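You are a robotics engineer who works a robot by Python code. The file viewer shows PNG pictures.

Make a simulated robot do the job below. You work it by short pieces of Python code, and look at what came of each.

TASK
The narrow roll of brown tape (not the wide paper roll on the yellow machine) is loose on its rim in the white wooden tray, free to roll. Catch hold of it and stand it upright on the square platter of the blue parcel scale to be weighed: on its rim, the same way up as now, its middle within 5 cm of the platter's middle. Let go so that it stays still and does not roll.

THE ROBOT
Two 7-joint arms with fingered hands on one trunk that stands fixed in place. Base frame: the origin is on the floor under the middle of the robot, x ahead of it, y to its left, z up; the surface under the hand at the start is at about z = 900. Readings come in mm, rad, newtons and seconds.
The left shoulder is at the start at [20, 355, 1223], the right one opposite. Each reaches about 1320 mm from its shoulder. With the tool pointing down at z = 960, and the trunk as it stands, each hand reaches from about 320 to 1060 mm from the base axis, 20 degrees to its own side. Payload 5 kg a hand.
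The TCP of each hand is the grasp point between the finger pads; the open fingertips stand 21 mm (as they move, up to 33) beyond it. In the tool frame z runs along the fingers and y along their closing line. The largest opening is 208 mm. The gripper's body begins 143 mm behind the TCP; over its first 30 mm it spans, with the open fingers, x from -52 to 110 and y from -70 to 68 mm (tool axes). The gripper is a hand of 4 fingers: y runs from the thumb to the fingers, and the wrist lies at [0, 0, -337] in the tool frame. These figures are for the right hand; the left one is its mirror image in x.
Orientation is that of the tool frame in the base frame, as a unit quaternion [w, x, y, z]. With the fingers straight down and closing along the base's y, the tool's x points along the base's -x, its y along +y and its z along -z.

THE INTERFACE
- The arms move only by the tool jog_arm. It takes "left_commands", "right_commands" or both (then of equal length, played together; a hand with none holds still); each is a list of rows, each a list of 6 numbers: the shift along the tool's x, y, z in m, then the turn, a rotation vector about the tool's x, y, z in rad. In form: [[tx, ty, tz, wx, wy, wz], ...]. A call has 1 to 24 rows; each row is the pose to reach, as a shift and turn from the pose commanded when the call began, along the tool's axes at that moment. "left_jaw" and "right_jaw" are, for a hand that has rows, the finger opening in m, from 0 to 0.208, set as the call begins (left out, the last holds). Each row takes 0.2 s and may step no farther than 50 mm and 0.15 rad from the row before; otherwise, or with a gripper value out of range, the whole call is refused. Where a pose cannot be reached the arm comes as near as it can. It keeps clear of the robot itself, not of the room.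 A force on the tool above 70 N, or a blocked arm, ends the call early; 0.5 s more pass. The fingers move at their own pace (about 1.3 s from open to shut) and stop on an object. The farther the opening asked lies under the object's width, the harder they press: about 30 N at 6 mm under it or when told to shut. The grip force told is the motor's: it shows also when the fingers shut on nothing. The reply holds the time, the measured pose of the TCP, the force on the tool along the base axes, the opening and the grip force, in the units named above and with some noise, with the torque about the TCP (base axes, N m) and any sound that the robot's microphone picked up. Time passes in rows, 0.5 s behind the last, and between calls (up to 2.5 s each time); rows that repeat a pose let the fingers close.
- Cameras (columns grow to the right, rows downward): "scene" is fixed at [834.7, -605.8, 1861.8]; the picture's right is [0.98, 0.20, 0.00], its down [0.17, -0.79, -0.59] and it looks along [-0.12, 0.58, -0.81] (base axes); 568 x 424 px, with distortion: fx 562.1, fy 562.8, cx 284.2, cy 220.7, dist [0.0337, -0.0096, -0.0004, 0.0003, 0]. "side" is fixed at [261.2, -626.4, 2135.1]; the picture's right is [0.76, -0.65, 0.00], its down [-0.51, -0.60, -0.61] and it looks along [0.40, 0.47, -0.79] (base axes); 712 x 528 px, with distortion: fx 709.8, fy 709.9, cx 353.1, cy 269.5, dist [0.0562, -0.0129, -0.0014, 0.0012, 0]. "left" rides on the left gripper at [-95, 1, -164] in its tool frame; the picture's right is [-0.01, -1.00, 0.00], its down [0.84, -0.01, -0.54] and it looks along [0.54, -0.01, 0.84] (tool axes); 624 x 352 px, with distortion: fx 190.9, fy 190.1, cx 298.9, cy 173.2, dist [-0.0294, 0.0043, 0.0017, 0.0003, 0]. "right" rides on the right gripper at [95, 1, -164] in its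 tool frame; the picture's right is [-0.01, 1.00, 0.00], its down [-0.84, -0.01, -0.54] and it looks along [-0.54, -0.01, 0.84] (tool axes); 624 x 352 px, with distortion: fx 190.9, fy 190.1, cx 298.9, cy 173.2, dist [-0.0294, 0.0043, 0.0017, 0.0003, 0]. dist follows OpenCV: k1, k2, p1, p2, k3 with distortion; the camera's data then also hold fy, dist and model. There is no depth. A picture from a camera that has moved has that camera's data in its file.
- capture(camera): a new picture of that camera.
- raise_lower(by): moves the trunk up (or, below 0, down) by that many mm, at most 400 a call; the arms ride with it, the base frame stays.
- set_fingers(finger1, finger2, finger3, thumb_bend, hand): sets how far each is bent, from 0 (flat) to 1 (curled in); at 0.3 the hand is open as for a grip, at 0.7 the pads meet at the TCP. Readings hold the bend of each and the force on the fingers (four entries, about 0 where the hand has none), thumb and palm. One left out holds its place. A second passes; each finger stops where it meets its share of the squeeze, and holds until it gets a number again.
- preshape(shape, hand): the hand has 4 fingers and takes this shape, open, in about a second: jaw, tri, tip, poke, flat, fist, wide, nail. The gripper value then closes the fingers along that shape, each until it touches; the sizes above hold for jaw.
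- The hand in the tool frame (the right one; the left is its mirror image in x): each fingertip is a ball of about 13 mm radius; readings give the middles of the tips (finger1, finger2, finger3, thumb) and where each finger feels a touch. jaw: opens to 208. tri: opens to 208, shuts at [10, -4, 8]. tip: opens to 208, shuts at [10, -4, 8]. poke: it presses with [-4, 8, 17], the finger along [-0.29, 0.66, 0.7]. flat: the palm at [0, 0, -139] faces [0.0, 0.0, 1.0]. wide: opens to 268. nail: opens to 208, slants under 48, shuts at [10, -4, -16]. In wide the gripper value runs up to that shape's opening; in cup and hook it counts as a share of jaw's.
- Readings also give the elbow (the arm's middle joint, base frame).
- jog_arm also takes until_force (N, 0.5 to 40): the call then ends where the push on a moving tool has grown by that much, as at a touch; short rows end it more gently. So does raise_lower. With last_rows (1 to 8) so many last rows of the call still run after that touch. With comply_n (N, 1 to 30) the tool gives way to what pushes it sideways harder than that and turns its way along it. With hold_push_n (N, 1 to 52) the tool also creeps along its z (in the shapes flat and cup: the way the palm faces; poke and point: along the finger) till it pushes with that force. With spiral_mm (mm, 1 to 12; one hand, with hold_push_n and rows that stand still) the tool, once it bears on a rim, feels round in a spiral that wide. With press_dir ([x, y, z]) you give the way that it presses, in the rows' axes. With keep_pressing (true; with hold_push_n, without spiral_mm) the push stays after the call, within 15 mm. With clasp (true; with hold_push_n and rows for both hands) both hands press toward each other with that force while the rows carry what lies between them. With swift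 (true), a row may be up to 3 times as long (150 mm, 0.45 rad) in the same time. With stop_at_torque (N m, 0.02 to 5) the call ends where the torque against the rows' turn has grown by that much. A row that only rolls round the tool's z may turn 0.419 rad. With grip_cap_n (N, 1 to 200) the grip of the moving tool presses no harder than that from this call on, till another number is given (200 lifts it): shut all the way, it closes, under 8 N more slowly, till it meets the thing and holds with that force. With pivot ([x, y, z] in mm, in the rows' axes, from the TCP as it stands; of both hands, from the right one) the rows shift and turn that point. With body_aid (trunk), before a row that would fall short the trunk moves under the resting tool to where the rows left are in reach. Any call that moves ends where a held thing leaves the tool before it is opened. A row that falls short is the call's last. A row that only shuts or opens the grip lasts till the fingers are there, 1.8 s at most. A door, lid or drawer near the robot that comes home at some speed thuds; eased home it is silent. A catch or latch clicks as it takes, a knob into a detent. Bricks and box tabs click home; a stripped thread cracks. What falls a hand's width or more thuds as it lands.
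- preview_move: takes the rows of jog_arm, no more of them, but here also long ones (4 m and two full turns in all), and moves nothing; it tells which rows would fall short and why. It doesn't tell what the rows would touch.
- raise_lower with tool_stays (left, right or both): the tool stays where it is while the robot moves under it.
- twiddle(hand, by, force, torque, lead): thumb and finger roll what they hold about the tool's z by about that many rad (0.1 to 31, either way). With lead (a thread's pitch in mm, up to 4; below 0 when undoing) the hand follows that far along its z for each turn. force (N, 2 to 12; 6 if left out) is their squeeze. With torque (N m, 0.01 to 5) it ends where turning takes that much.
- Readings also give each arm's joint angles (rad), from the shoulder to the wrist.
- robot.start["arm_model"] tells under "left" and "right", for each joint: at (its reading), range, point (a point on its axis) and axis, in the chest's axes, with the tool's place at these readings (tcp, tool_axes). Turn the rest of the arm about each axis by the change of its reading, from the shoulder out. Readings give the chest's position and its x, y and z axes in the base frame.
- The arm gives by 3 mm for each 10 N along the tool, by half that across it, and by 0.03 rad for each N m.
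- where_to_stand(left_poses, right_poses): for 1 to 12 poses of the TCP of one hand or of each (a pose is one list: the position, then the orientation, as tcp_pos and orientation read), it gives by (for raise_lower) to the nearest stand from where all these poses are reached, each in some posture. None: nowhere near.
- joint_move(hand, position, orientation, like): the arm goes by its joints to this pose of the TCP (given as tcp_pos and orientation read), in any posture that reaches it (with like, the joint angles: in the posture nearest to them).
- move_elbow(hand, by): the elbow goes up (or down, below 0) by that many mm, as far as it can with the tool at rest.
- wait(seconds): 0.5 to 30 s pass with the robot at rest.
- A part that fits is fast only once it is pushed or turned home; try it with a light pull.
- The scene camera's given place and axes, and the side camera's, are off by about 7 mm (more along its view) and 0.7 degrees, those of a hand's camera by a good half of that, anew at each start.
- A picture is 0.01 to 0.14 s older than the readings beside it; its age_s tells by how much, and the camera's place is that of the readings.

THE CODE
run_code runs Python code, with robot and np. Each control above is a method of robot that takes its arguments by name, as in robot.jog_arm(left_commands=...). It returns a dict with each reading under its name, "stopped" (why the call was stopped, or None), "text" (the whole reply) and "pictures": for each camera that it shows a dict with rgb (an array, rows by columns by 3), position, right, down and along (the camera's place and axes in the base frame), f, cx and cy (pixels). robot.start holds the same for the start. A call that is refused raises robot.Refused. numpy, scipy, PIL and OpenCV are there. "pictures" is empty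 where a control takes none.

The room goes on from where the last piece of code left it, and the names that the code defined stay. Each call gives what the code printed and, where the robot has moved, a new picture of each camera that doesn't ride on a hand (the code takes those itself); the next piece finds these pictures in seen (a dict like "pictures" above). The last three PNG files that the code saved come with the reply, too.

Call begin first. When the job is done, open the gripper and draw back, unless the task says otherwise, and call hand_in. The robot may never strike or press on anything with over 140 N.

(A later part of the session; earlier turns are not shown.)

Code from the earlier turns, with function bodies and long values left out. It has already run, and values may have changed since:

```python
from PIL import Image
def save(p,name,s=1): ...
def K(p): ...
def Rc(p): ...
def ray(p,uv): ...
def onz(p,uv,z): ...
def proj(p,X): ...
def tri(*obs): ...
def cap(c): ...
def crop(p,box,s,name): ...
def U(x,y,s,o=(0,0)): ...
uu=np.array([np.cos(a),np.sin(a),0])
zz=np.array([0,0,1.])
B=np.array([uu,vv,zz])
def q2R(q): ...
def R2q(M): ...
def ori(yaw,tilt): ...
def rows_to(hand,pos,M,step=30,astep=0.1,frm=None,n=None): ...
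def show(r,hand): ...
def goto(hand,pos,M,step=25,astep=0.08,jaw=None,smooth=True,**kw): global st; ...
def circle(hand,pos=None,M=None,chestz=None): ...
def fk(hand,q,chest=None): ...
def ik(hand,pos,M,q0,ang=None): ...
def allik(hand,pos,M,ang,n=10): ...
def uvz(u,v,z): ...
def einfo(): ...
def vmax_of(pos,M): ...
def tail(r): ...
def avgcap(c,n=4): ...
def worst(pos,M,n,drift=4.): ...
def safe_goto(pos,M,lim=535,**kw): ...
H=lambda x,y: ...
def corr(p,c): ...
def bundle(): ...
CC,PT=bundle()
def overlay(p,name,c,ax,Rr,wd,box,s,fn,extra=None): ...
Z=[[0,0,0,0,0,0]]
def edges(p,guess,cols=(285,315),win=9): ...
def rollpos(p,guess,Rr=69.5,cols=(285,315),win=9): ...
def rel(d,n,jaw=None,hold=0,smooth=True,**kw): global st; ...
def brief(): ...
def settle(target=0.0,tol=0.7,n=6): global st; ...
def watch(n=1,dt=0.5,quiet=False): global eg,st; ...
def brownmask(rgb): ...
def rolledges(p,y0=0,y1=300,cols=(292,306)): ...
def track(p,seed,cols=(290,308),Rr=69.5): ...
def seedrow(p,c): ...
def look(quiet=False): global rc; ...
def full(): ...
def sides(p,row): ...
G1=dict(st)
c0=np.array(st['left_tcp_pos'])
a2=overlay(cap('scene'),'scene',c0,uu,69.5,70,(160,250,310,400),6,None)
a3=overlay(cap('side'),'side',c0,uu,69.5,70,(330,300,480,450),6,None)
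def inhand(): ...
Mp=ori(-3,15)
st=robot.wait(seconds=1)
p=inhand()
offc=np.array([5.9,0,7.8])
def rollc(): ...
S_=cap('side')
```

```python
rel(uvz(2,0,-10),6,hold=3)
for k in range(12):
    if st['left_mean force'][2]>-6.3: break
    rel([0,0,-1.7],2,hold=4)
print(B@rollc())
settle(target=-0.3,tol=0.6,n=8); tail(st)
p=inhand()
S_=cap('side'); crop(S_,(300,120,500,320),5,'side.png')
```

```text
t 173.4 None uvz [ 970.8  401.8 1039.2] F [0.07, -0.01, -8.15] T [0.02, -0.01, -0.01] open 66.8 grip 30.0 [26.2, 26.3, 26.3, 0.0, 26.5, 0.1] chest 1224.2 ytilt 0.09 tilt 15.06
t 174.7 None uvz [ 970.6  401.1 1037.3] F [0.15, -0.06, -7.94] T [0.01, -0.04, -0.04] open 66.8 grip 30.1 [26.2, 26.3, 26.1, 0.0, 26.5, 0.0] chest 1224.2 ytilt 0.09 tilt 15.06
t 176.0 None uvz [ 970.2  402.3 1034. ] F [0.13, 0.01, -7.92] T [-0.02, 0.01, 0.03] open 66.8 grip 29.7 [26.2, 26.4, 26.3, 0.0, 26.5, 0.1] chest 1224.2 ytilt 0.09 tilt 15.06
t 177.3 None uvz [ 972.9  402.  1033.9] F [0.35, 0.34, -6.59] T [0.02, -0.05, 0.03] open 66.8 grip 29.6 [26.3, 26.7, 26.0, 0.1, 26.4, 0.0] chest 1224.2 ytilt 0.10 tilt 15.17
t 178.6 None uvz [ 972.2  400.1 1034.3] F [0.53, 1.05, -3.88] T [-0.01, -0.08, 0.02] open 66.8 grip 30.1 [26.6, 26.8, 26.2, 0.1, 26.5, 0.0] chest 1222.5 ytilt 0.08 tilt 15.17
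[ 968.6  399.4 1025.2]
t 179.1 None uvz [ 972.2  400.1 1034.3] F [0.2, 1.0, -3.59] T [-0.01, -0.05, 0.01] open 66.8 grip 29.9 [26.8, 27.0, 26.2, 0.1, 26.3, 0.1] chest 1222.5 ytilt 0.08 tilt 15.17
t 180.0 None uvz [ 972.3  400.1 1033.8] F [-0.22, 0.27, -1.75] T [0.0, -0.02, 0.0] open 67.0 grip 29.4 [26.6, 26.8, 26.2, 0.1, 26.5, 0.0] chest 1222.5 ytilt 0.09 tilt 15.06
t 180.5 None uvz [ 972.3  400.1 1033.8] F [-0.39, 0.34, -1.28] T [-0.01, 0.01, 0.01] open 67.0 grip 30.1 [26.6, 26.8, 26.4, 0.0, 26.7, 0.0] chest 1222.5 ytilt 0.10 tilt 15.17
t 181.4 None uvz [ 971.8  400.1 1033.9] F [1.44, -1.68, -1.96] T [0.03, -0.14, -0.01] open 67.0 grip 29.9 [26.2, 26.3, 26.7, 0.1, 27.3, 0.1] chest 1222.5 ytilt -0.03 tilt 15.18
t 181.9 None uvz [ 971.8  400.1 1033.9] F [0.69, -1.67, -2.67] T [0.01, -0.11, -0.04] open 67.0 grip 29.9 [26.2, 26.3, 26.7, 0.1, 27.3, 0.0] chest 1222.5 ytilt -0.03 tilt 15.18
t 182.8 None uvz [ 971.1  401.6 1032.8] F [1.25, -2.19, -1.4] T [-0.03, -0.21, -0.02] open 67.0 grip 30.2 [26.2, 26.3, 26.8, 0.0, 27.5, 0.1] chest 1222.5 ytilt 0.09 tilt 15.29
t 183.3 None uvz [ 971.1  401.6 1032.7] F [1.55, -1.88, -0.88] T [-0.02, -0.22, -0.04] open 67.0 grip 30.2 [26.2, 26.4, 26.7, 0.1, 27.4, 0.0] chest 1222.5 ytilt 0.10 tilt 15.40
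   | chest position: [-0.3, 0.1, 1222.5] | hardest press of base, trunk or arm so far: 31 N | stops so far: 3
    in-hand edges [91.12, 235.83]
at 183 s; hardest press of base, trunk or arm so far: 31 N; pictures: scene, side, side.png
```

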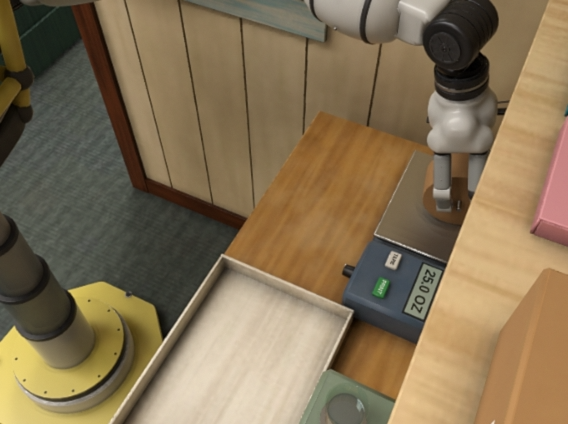

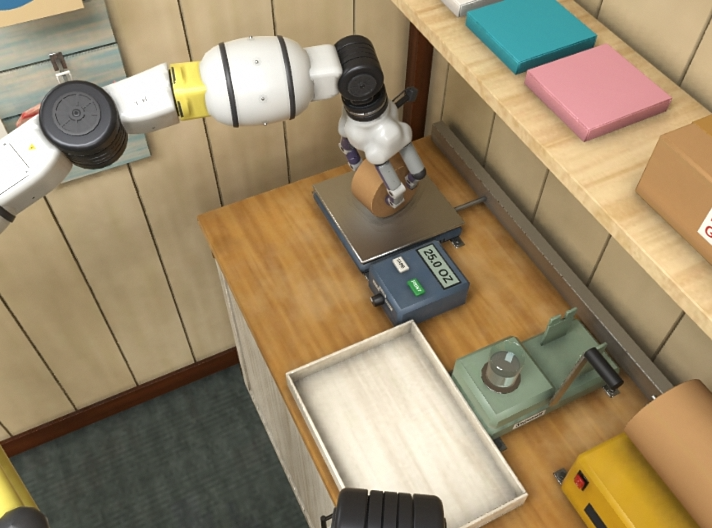

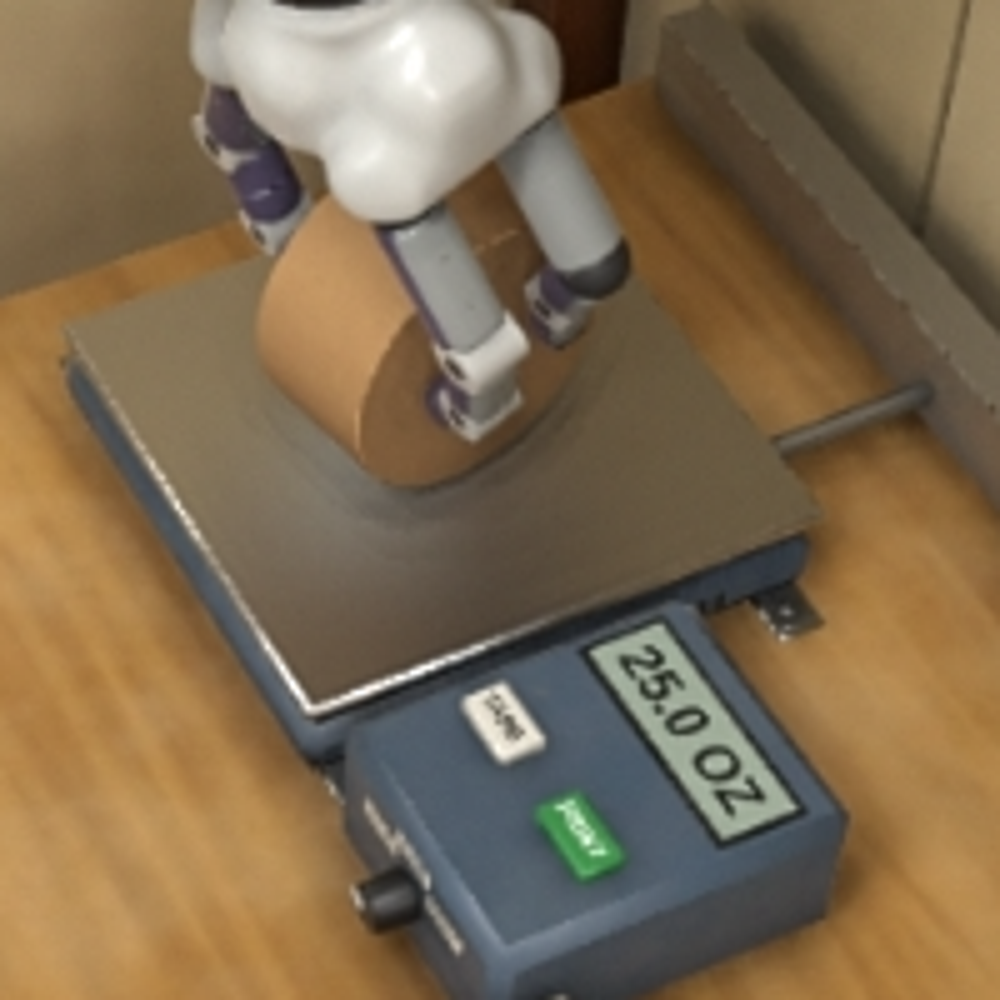

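```python
top=[91.2]
def topedge(win=12,p=None):
    p=p or cap('left'); im=p['rgb'][:,288:308].astype(float).mean(1); c=(im[:,0]-im[:,2])/(im[:,0]+im[:,2]+1)
    b0=150
    while b0>3 and c[b0-1]>0.30: b0-=1
    e=edges(p,(max(b0,6),),(288,308),3)[0]; print('    t',st['clock'],'top edge %.2f'%e); return p
topedge()
for c in (12,4,1.5):
    st=robot.jog_arm(left_commands=Z*4,left_jaw=0.06,grip_cap_n=c); brief(); topedge()
st=robot.wait(seconds=2); brief(); topedge();
```

```text
t 183.3 top edge 76.94
t 184.6 None uvz [ 971.   401.9 1033. ] F [1.25, -1.46, -0.89] T [-0.05, -0.18, 0.0] open 67.1 grip 12.0 [11.0, 11.6, 12.2, 0.1, 11.3, 0.1] chest 1222.5 ytilt -0.14 tilt 15.41
    t 184.6 top edge 77.72
t 185.9 None uvz [ 970.9  401.9 1033.1] F [0.6, -0.34, 0.4] T [0.01, -0.06, 0.02] open 69.3 grip 3.6 [3.6, 3.5, 4.3, 0.0, 3.2, 0.0] chest 1222.5 ytilt -0.02 tilt 15.17
    t 185.9 top edge 77.51
t 186.8 None uvz [ 970.9  401.9 1033.3] F [0.16, -0.36, 0.3] T [-0.02, -0.06, -0.03] open 69.3 grip 1.5 [1.2, 1.2, 1.5, 0.0, 1.5, 0.0] chest 1222.5 ytilt -0.02 tilt 15.17
    t 186.8 top edge 72.92
t 188.8 None uvz [ 970.8  401.9 1033.2] F [-0.31, -0.36, 0.4] T [0.02, -0.04, 0.04] open 68.9 grip 1.8 [1.2, 1.3, 1.5, 0.1, 1.6, 0.1] chest 1222.5 ytilt -0.02 tilt 15.17
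    t 188.8 top edge 69.80
at 189 s; hardest press of base, trunk or arm so far: 31 N; pictures: scene, side
```

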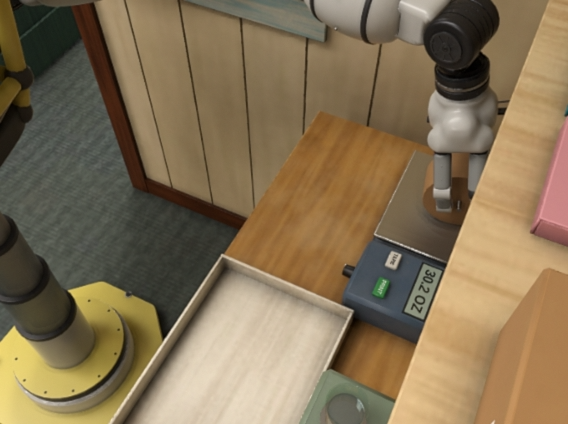

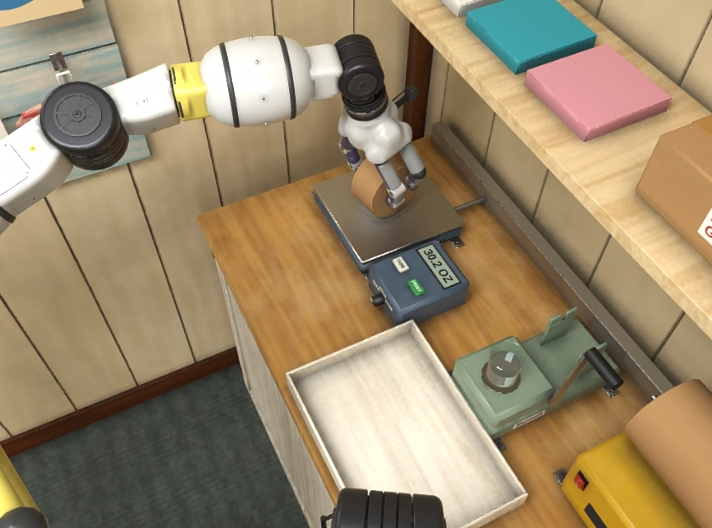

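```python
p=cap('left'); crop(p,(180,10,440,270),4,'o.png')
im=p['rgb'][:,288:308].astype(float).mean(1); print(np.c_[np.arange(60,110,3),im[60:110:3]])
def topedge(p=None):
    p=p or cap('left'); e=edges(p,(91,),(280,316),26)[0]; print('    t',st['clock'],'top edge %.2f'%e); return e
topedge(p); topedge();
```

```text
[[ 60.   80.3  65.5  46.4]
 [ 63.   79.2  64.   44.8]
 [ 66.   78.8  63.6  44.2]
 [ 69.   78.1  62.7  43.1]
 [ 72.   77.7  62.   41.8]
 [ 75.   76.7  60.9  40.5]
 [ 78.   74.8  59.   38.7]
 [ 81.   72.1  56.2  36.1]
 [ 84.   72.5  57.   36.6]
 [ 87.   71.8  56.5  36. ]
 [ 90.   73.2  54.9  33.6]
 [ 93.   77.7  50.   23.6]
 [ 96.   77.5  48.6  22.3]
 [ 99.   75.6  47.5  22. ]
 [102.   76.2  47.9  21.5]
 [105.   74.8  46.9  20.9]
 [108.   75.9  47.6  21.9]]
    t 188.8 top edge 91.16
    t 188.8 top edge 91.13
at 189 s; hardest press of base, trunk or arm so far: 31 N; pictures: o.png
```

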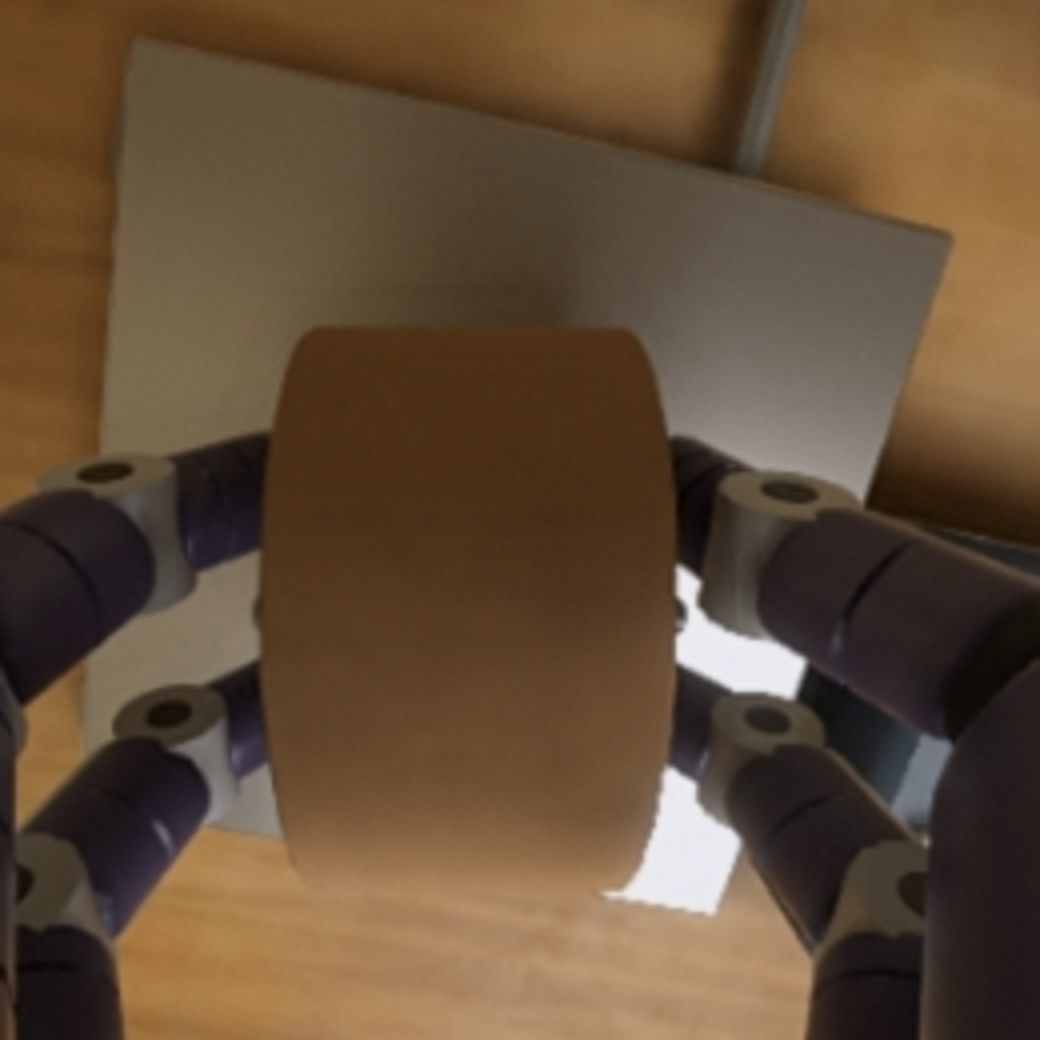

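```python
st=robot.jog_arm(left_commands=Z*1,left_jaw=0.081,grip_cap_n=200); full()
for i in range(7):
    e=topedge()
    if e<68 or e>112:
        print('running: regrip'); st=robot.jog_arm(left_commands=Z*2,left_jaw=0.06); full(); break
    st=robot.wait(seconds=0.5); brief()
full(); p=cap('left'); crop(p,(180,10,440,270),4,'o.png')
```

```text
t 191.2 None uvz [ 971.7  402.8 1034.6] F [-1.09, 0.27, -0.64] T [0.04, 0.04, 0.03] open 80.7 grip 0.0 [0.1, 0.7, 0.8, 0.0, 0.0, 0.1] chest 1222.5 ytilt -0.02 tilt 15.06
      q [1.84, 0.047, -2.021, 0.578, 1.974, -1.332, 1.993] touch [None, [18.0, 53.7, 12.4], [18.3, -53.5, 11.8], None]
    t 191.2 top edge 99.10
t 191.7 None uvz [ 971.6  402.9 1034.6] F [-1.55, -0.09, 0.02] T [0.0, 0.01, 0.03] open 80.8 grip 0.0 [0.1, 0.6, 0.7, 0.1, 0.1, 0.0] chest 1222.5 ytilt -0.02 tilt 15.06
    t 191.7 top edge 99.10
t 192.2 None uvz [ 971.7  402.8 1034.6] F [-1.74, 0.53, 0.06] T [0.03, 0.03, 0.0] open 80.8 grip 0.1 [0.1, 0.8, 0.8, 0.0, 0.0, 0.1] chest 1222.5 ytilt -0.02 tilt 15.06
    t 192.2 top edge 99.13
t 192.7 None uvz [ 971.7  402.6 1034.6] F [-1.48, -0.03, -0.44] T [0.0, 0.01, 0.0] open 80.7 grip 0.0 [0.1, 0.7, 0.7, 0.0, 0.0, 0.1] chest 1222.5 ytilt -0.02 tilt 15.06
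    t 192.7 top edge 99.06
t 193.2 None uvz [ 971.7  402.6 1034.6] F [-1.7, -0.34, -0.19] T [0.02, 0.04, -0.03] open 80.7 grip 0.0 [0.1, 0.6, 0.8, 0.1, 0.0, 0.0] chest 1222.5 ytilt -0.02 tilt 15.06
    t 193.2 top edge 99.09
t 193.7 None uvz [ 971.7  402.8 1034.6] F [-1.46, -0.03, -0.7] T [0.01, 0.02, 0.02] open 80.7 grip 0.0 [0.0, 0.7, 0.7, 0.0, 0.0, 0.0] chest 1222.5 ytilt -0.13 tilt 15.06
    t 193.7 top edge 99.10
t 194.2 None uvz [ 971.7  402.8 1034.7] F [-1.06, 0.16, 0.37] T [0.04, 0.04, 0.02] open 80.4 grip 0.1 [0.0, 0.7, 0.6, 0.0, 0.0, 0.1] chest 1222.5 ytilt -0.02 tilt 15.06
    t 194.2 top edge 99.10
t 194.7 None uvz [ 971.7  402.8 1034.7] F [-1.68, -0.22, 0.26] T [0.04, 0.02, 0.02] open 80.4 grip 0.0 [0.0, 0.7, 0.7, 0.1, 0.0, 0.0] chest 1222.5 ytilt -0.02 tilt 15.06
t 194.7 None uvz [ 971.7  402.8 1034.7] F [-1.68, -0.22, 0.26] T [0.04, 0.02, 0.02] open 80.4 grip 0.0 [0.0, 0.7, 0.7, 0.1, 0.0, 0.0] chest 1222.5 ytilt -0.02 tilt 15.06
      q [1.84, 0.047, -2.021, 0.576, 1.974, -1.332, 1.993] touch [None, [17.9, 53.9, 12.4], [18.0, -52.3, 11.9], None]
at 195 s; hardest press of base, trunk or arm so far: 31 N; pictures: scene, side, o.png
```

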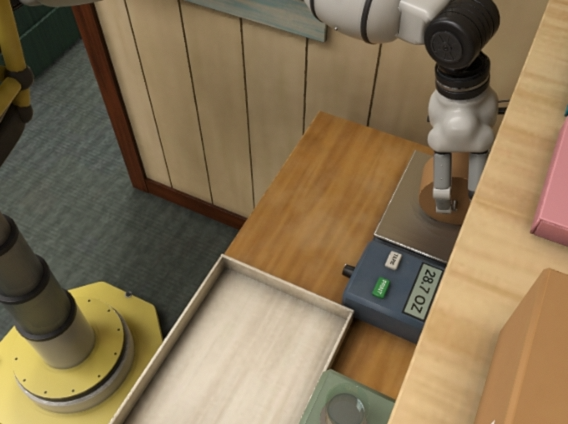

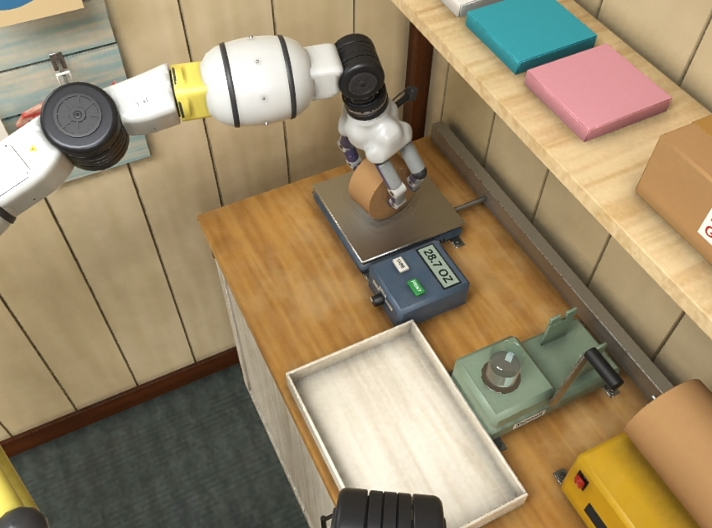

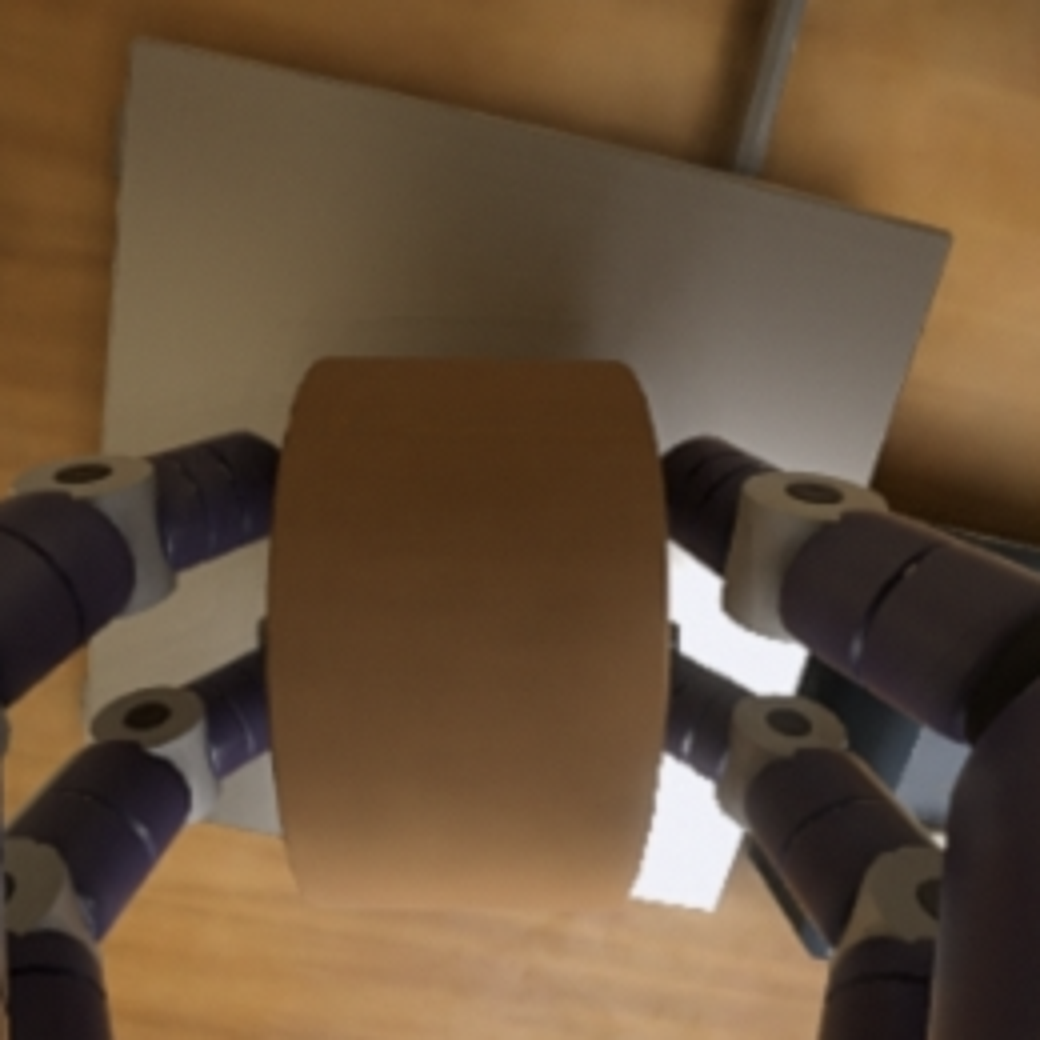

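```python
fw=np.array([np.cos(np.radians(-3)),np.sin(np.radians(-3)),0])
def rollx(p=None):
    p=p or cap('left'); e=edges(p,(91,),(280,316),30)[0]
    o,d=ray(corr(p,CC['left']),(298,e)); n=np.cross(d,np.cross(zz,fw)); n/=np.linalg.norm(n)
    if n@fw>0: n=-n
    # centre lies 69.5 behind the tangent ray, at z=1024.5
    base=o+69.5*n; X=base+d*(1024.5-base[2])/d[2]
    M=q2R(st['left_orientation']); t_=M.T@(X-np.array(st['left_tcp_pos']))
    print('    t',st['clock'],'edge %.2f'%e,'roll',B@X,'in tool',t_); return X,t_
rollx()
for k in range(4):
    rel(-2.2*fw,3,hold=3); print('    ',st.get('left_touch')); rollx()
```

```text
t 194.7 edge 99.04 roll [ 961.   397.5 1024.5] in tool [13.7 -3.2  6.9]
t 196.2 None uvz [ 969.7  400.6 1031. ] F [-0.12, -0.03, 0.0] T [-0.04, -0.03, -0.01] open 80.4 grip 0.1 [0.0, 0.0, 0.0, 0.0, 0.1, 0.1] chest 1222.5 ytilt -0.02 tilt 15.06
     None
    t 196.2 edge 97.16 roll [ 960.5  397.1 1024.5] in tool [11.1 -1.7  3.7]
t 197.4 None uvz [ 967.2  401.1 1030.9] F [0.02, 0.0, 0.34] T [-0.01, 0.03, -0.02] open 80.4 grip 0.1 [0.0, 0.0, 0.0, 0.1, 0.0, 0.0] chest 1222.5 ytilt -0.02 tilt 15.06
     None
    t 197.4 edge 95.13 roll [ 960.8  398.1 1024.5] in tool [ 8.3 -1.8  4.4]
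t 198.9 None uvz [ 965.6  400.6 1029.9] F [-0.18, -0.07, -0.4] T [-0.02, -0.01, 0.02] open 80.4 grip 0.1 [0.0, 0.0, 0.1, 0.1, 0.1, 0.1] chest 1222.5 ytilt -0.02 tilt 15.06
     None
    t 198.9 edge 92.97 roll [ 960.2  397.7 1024.5] in tool [ 7.1 -1.9  3.7]
t 200.3 None uvz [ 963.4  398.8 1030.8] F [0.11, 0.14, 0.14] T [0.02, 0.02, -0.02] open 80.4 grip 0.2 [0.1, 0.0, 0.0, 0.0, 0.0, 0.0] chest 1222.5 ytilt -0.02 tilt 15.06
     None
    t 200.3 edge 90.28 roll [ 960.9  397.2 1024.5] in tool [ 4.3 -1.1  5.4]
at 200 s; hardest press of base, trunk or arm so far: 31 N; pictures: scene, side
```

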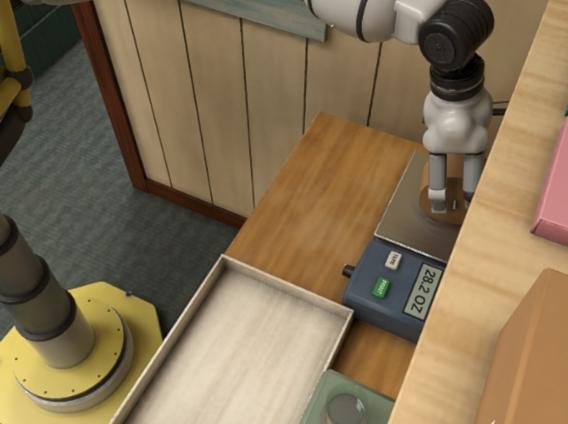

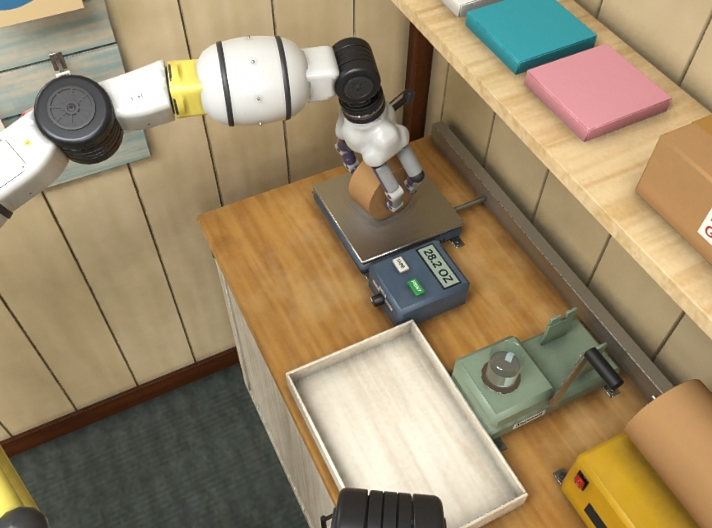

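```python
st=robot.wait(seconds=3); full(); rollx()
for j in (0.09,0.104,0.13,0.175):
    st=robot.jog_arm(left_commands=Z*1,left_jaw=j); brief(); rollx()
st=robot.wait(seconds=1); p=cap('left'); rollx(p); save(p,'l.png',2)
```

```text
t 203.3 None uvz [ 963.4  398.8 1030.8] F [0.02, 0.0, -0.06] T [0.0, 0.02, -0.01] open 80.4 grip 0.1 [0.0, 0.1, 0.1, 0.0, 0.0, 0.0] chest 1222.5 ytilt -0.02 tilt 15.06
      q [1.85, 0.077, -2.021, 0.648, 1.962, -1.314, 2.032] touch None
    t 203.3 edge 90.35 roll [ 960.8  397.1 1024.5] in tool [ 4.4 -1.2  5.3]
t 204.0 None uvz [ 963.4  398.8 1030.8] F [-0.05, -0.21, -0.04] T [-0.01, 0.0, 0.02] open 89.8 grip 0.1 [0.1, 0.1, 0.1, 0.0, 0.0, 0.0] chest 1222.5 ytilt -0.02 tilt 15.06
    t 204.0 edge 90.22 roll [ 960.9  397.1 1024.5] in tool [ 4.3 -1.2  5.4]
t 204.7 None uvz [ 963.4  398.8 1030.8] F [0.32, -0.28, 0.47] T [-0.05, 0.02, -0.01] open 102.9 grip 0.1 [0.0, 0.0, 0.0, 0.1, 0.2, 0.0] chest 1222.5 ytilt -0.02 tilt 15.06
    t 204.7 edge 90.32 roll [ 960.8  397.1 1024.5] in tool [ 4.4 -1.2  5.3]
t 205.4 None uvz [ 963.4  398.8 1030.8] F [-0.24, 0.23, -0.14] T [0.01, 0.01, 0.02] open 129.0 grip 0.0 [0.0, 0.0, 0.0, 0.1, 0.0, 0.1] chest 1222.5 ytilt -0.02 tilt 15.06
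    t 205.4 edge 90.30 roll [ 960.8  397.1 1024.5] in tool [ 4.4 -1.2  5.4]
t 206.4 None uvz [ 963.4  398.8 1030.8] F [-0.16, 0.15, 0.07] T [0.03, -0.04, 0.03] open 175.5 grip 0.3 [0.0, 0.0, 0.1, 0.0, 0.1, 0.1] chest 1222.5 ytilt -0.02 tilt 15.06
    t 206.4 edge 90.32 roll [ 960.8  397.1 1024.5] in tool [ 4.4 -1.2  5.3]
    t 207.4 edge 90.26 roll [ 960.9  397.1 1024.5] in tool [ 4.3 -1.2  5.4]
at 207 s; hardest press of base, trunk or arm so far: 31 N; pictures: scene, side, l.png
```

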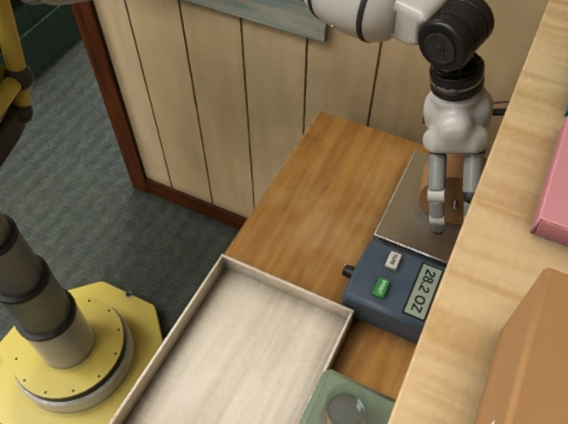

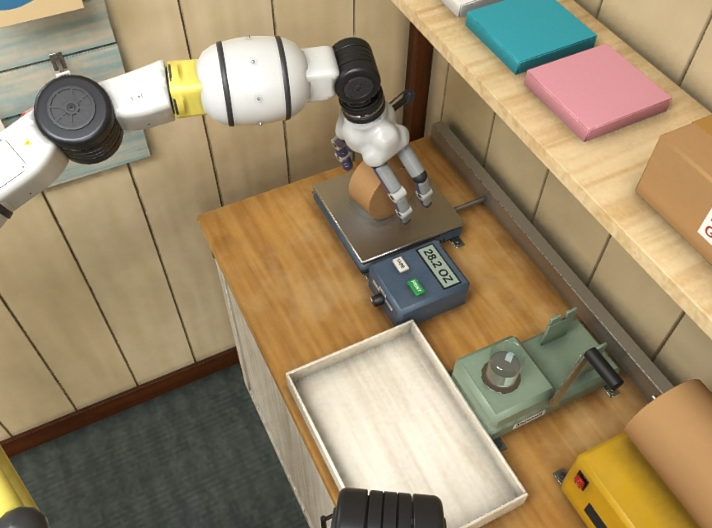

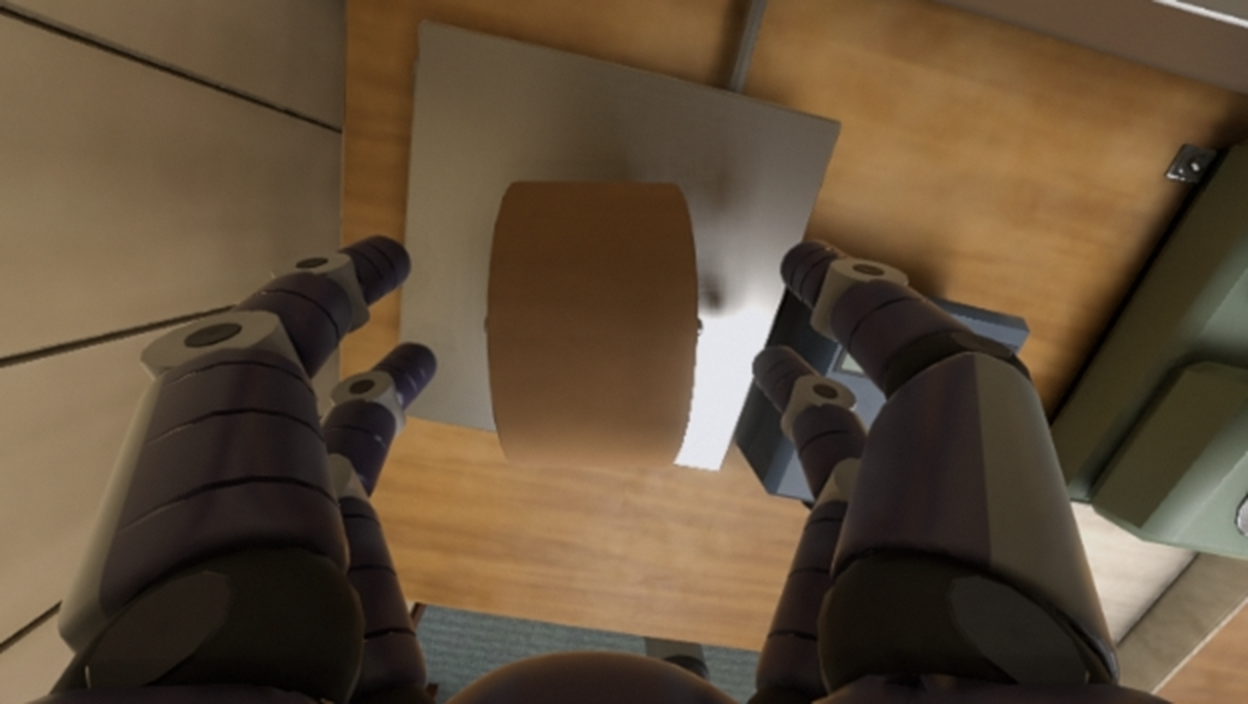

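```python
M_=q2R(st['left_orientation'])
safe_goto(np.array(st['left_tcp_pos'])-55*M_[:,2],M_,step=12)
safe_goto(np.array(st['left_tcp_pos'])-60*M_[:,2],M_,step=12)
LF=avgcap('left',3); crop(LF,(170,0,450,250),4,'l.png')
```

```text
path vmax 510 every row is in reach
left t 209.3 stop None tcp [1017.9  159.1 1083.7] uvz [ 950.6  397.3 1083.7] F [0.0, 0.0, -0.6] T [-0.04, 0.04, -0.03] open 175.6 grip 0.1 elbow uvz [ 404.7  481.7 1377.7] q [1.918, 0.093, -2.019, 0.684, 1.988, -1.358, 2.042]
   | left joints allow a turn about the tool's z of: [5.061, -1.047] | chest position: [-0.6, -0.5, 1222.0] | hardest press of base, trunk or arm so far: 31 N | stops so far: 3
   swivel 63 elbow v 482 vmax 508
path vmax 510 every row is in reach
left t 211.3 stop None tcp [1001.6  158.7 1142. ] uvz [ 934.8  393.  1142. ] F [-0.4, 0.3, 0.0] T [0.04, 0.02, 0.0] open 175.6 grip 0.0 elbow uvz [ 389.4  483.  1410.5] q [1.974, 0.105, -1.979, 0.702, 1.977, -1.424, 2.053]
   | left joints allow a turn about the tool's z of: [5.061, -1.047] | chest position: [-0.7, -0.5, 1222.1] | hardest press of base, trunk or arm so far: 31 N | stops so far: 3
   swivel 62 elbow v 483 vmax 510
at 211 s; hardest press of base, trunk or arm so far: 31 N; pictures: scene, side, l.png
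```

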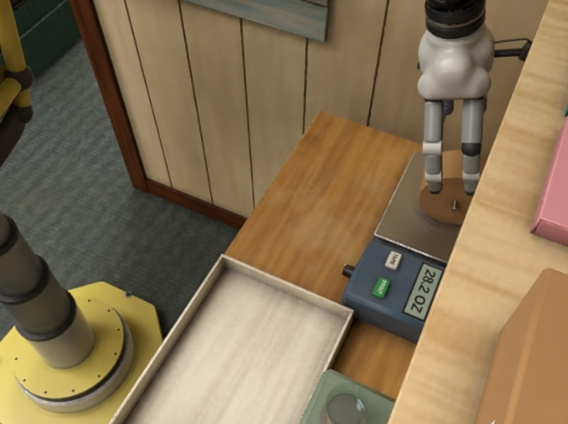

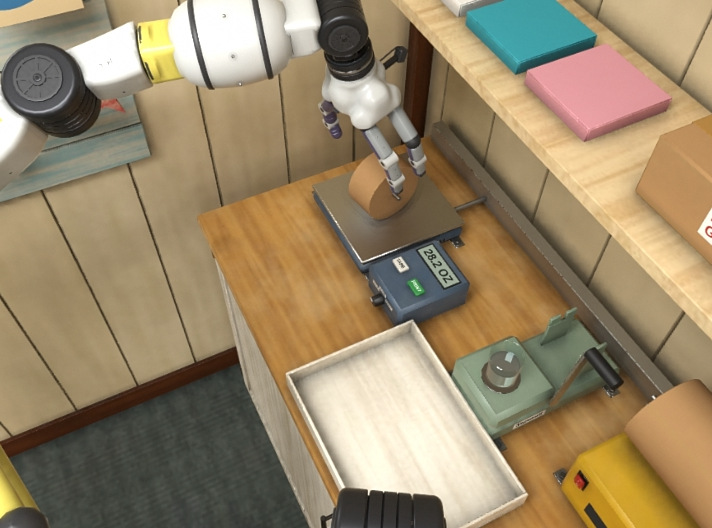

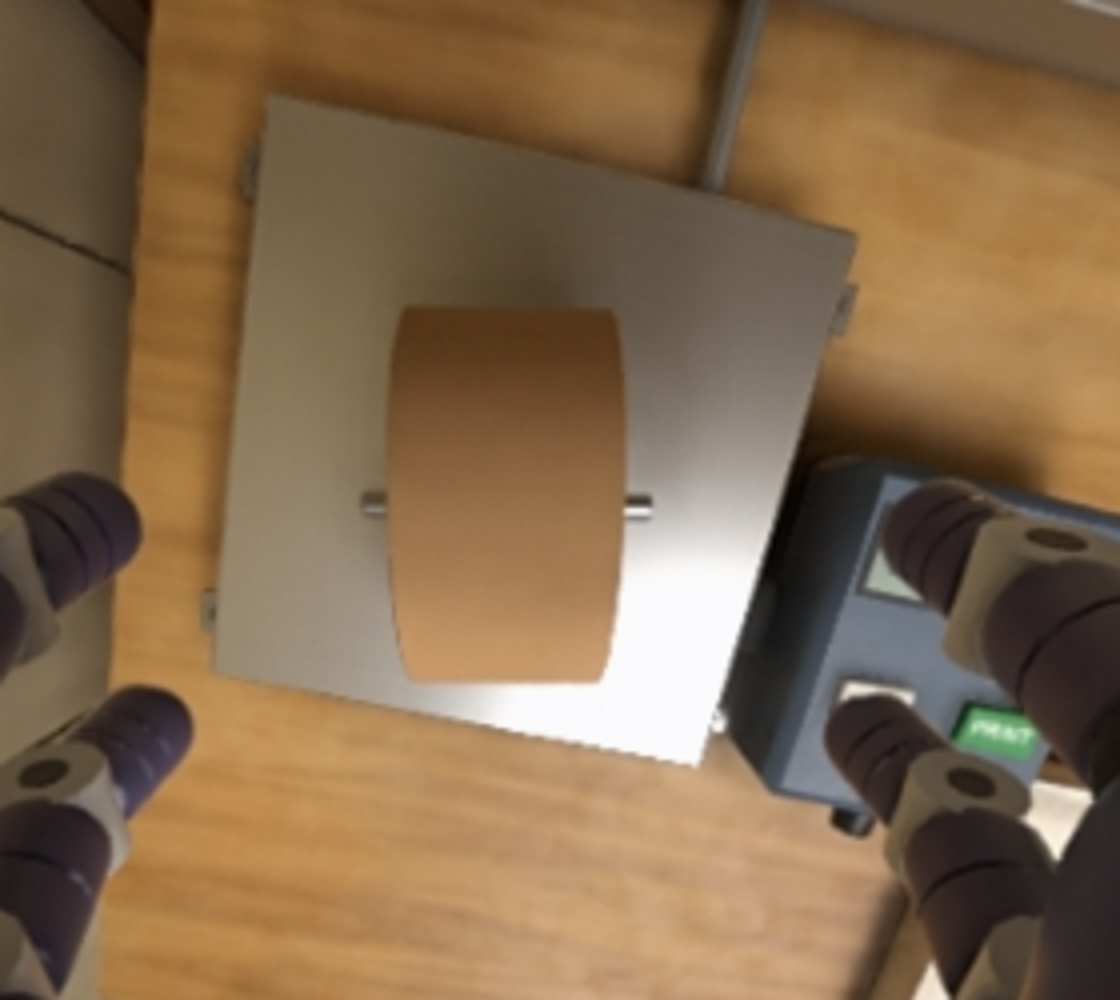

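```python
pcx=corr(LF,CC['left']); o_=(170,0)
cs=[onz(pcx,U(*q,4,o_),954.5) for q in [(267,95),(858,236),(698,766),(214,671)]]
pm=np.mean(cs,0); rm=np.mean([onz(pcx,U(*q,4,o_),1024.3) for q in [(363,505),(651,506)]],0)
print('platter',B@pm,'sides',[round(np.linalg.norm(cs[i]-cs[i-1])) for i in range(4)],'roll',B@rm,'offset mm',np.linalg.norm((rm-pm)[:2]))
safe_goto(uvz(918,372,1172),ori(-3,16),step=12)
safe_goto(uvz(850,190,1185),ori(-3,16),step=22)
safe_goto(uvz(720,70,1190),ori(-3,14),step=22)
A=avgcap('side',3); A2=avgcap('scene',3)
st=robot.wait(seconds=15); tail(st)
Bq=avgcap('side',3); B2=avgcap('scene',3)
print('change',np.abs(A['rgb'][140:230,340:430].astype(int)-Bq['rgb'][140:230,340:430]).max(),np.abs(A2['rgb'][140:230,410:480].astype(int)-B2['rgb'][140:230,410:480]).max())
crop(Bq,(300,120,500,320),5,'side.png'); crop(B2,(360,120,500,330),5,'s.png')
```

```text
platter [974.2 400.1 954.5] sides [254, 257, 255, 254] roll [ 961.7  398.4 1024.3] offset mm 12.612105667949438
path vmax 518 every row is in reach
left t 213.3 stop None tcp [ 979.3  143.5 1172.2] uvz [ 916.8  373.  1172.2] F [0.4, 0.0, 1.3] T [0.02, 0.02, 0.0] open 175.6 grip 0.1 elbow uvz [ 379.1  488.1 1434.9] q [2.026, 0.119, -1.984, 0.784, 1.99, -1.428, 2.119]
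   | left joints allow a turn about the tool's z of: [5.061, -0.873] | chest position: [0.4, 0.9, 1223.9] | hardest press of base, trunk or arm so far: 31 N | stops so far: 3
   swivel 62 elbow v 488 vmax 517
path vmax 517 every row is in reach
left t 216.6 stop None tcp [ 873.2  -17.3 1183.1] uvz [ 852.1  191.5 1183.1] F [0.5, -0.1, -0.3] T [-0.05, 0.03, -0.02] open 175.6 grip 0.0 elbow uvz [ 367.8  435.1 1480. ] q [2.128, 0.03, -1.958, 1.033, 2.014, -1.391, 2.433]
   | left joints allow a turn about the tool's z of: [5.411, -0.698] | chest position: [0.1, 0.2, 1222.1] | hardest press of base, trunk or arm so far: 31 N | stops so far: 3
   swivel 57 elbow v 435 vmax 470
path vmax 471 every row is in reach
left t 219.6 stop None tcp [ 713.4 -104.  1191. ] uvz [ 717.6   69.2 1191. ] F [0.0, -0.3, 0.0] T [0.05, 0.01, 0.04] open 175.6 grip 0.1 elbow uvz [ 332.   416.8 1533.9] q [2.258, 0.007, -1.904, 1.33, 2.093, -1.37, 2.719]
   | left joints allow a turn about the tool's z of: [5.76, -0.524] | chest position: [0.4, -0.5, 1221.2] | hardest press of base, trunk or arm so far: 31 N | stops so far: 3
   swivel 52 elbow v 417 vmax 454
   | chest position: [0.5, -0.4, 1221.2] | hardest press of base, trunk or arm so far: 31 N | stops so far: 3
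change 42 3
at 235 s; hardest press of base, trunk or arm so far: 31 N; pictures: scene, side, side.png, s.png
```

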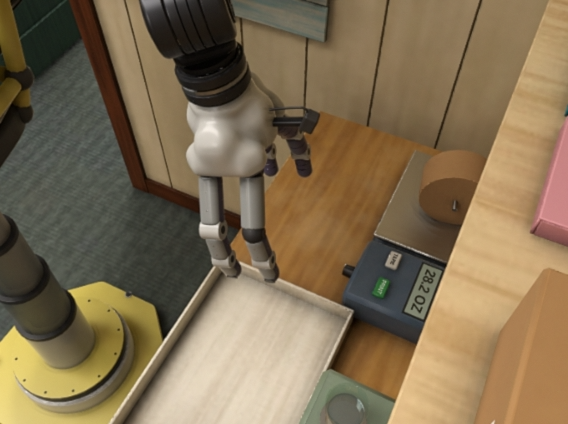

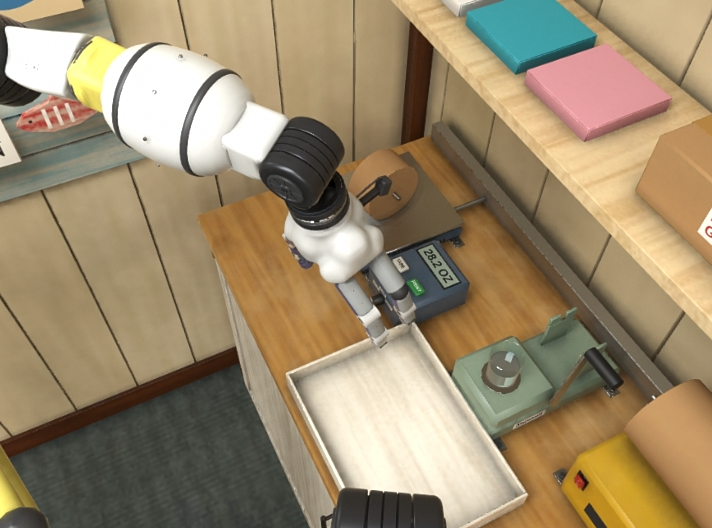

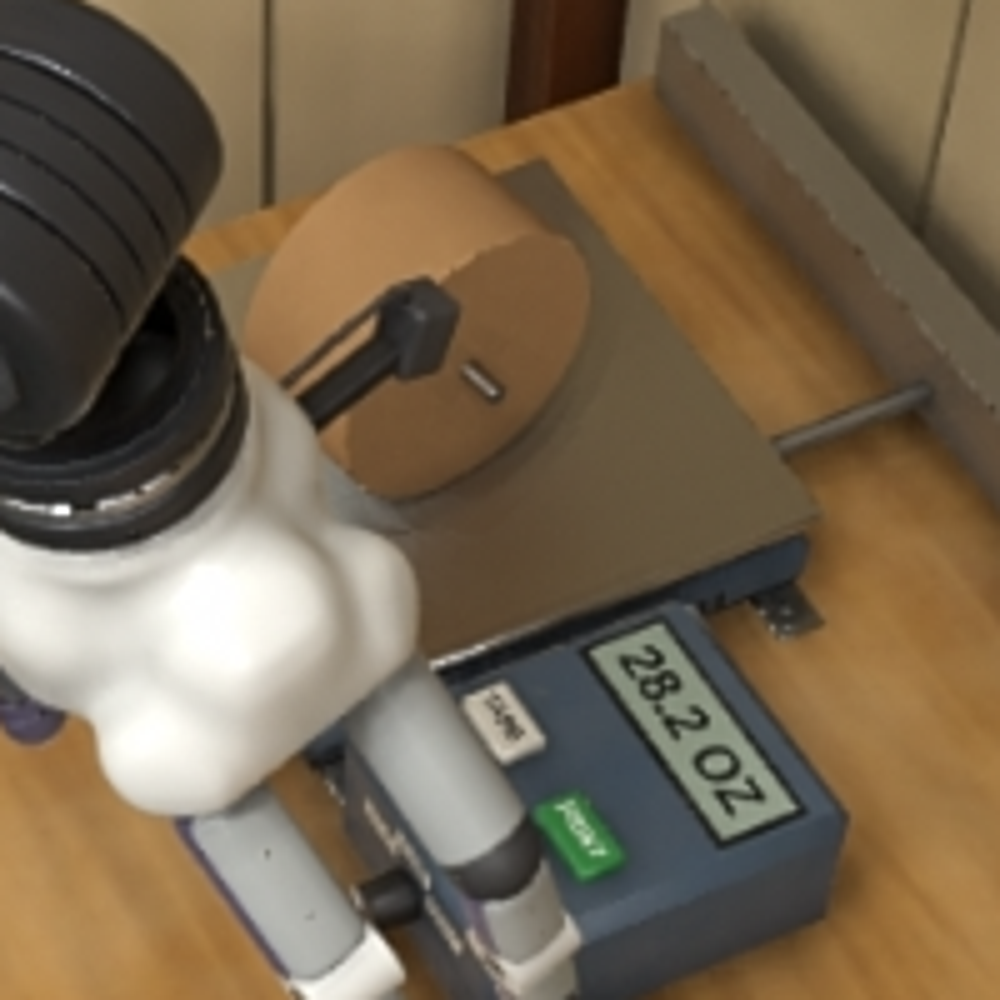

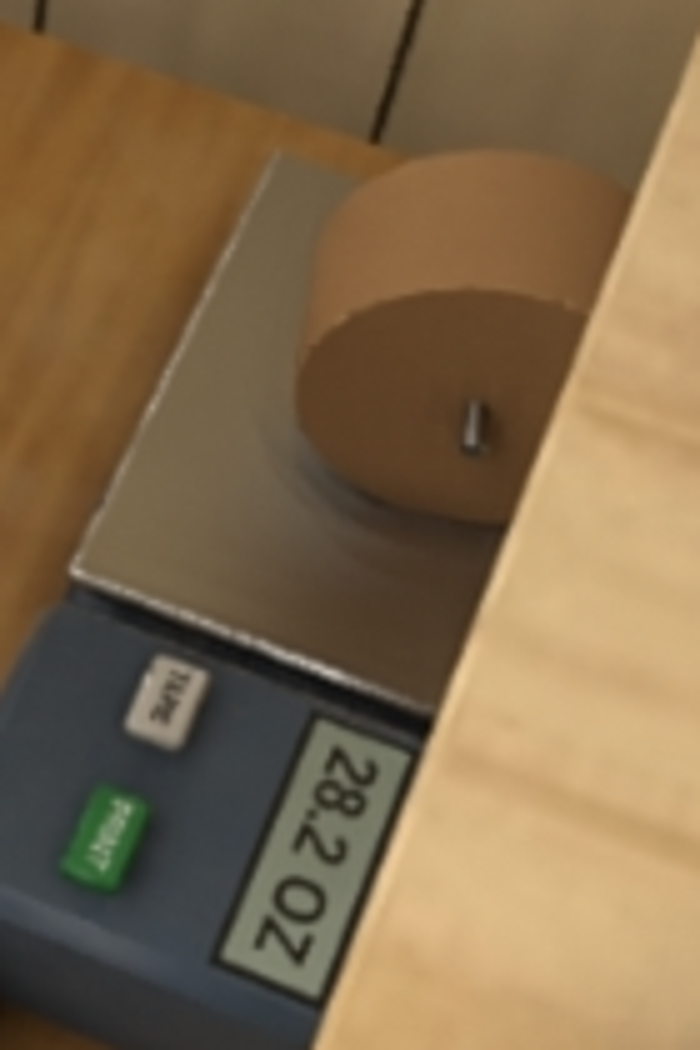

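Request:
hand_in()

```text
Handed in.
```

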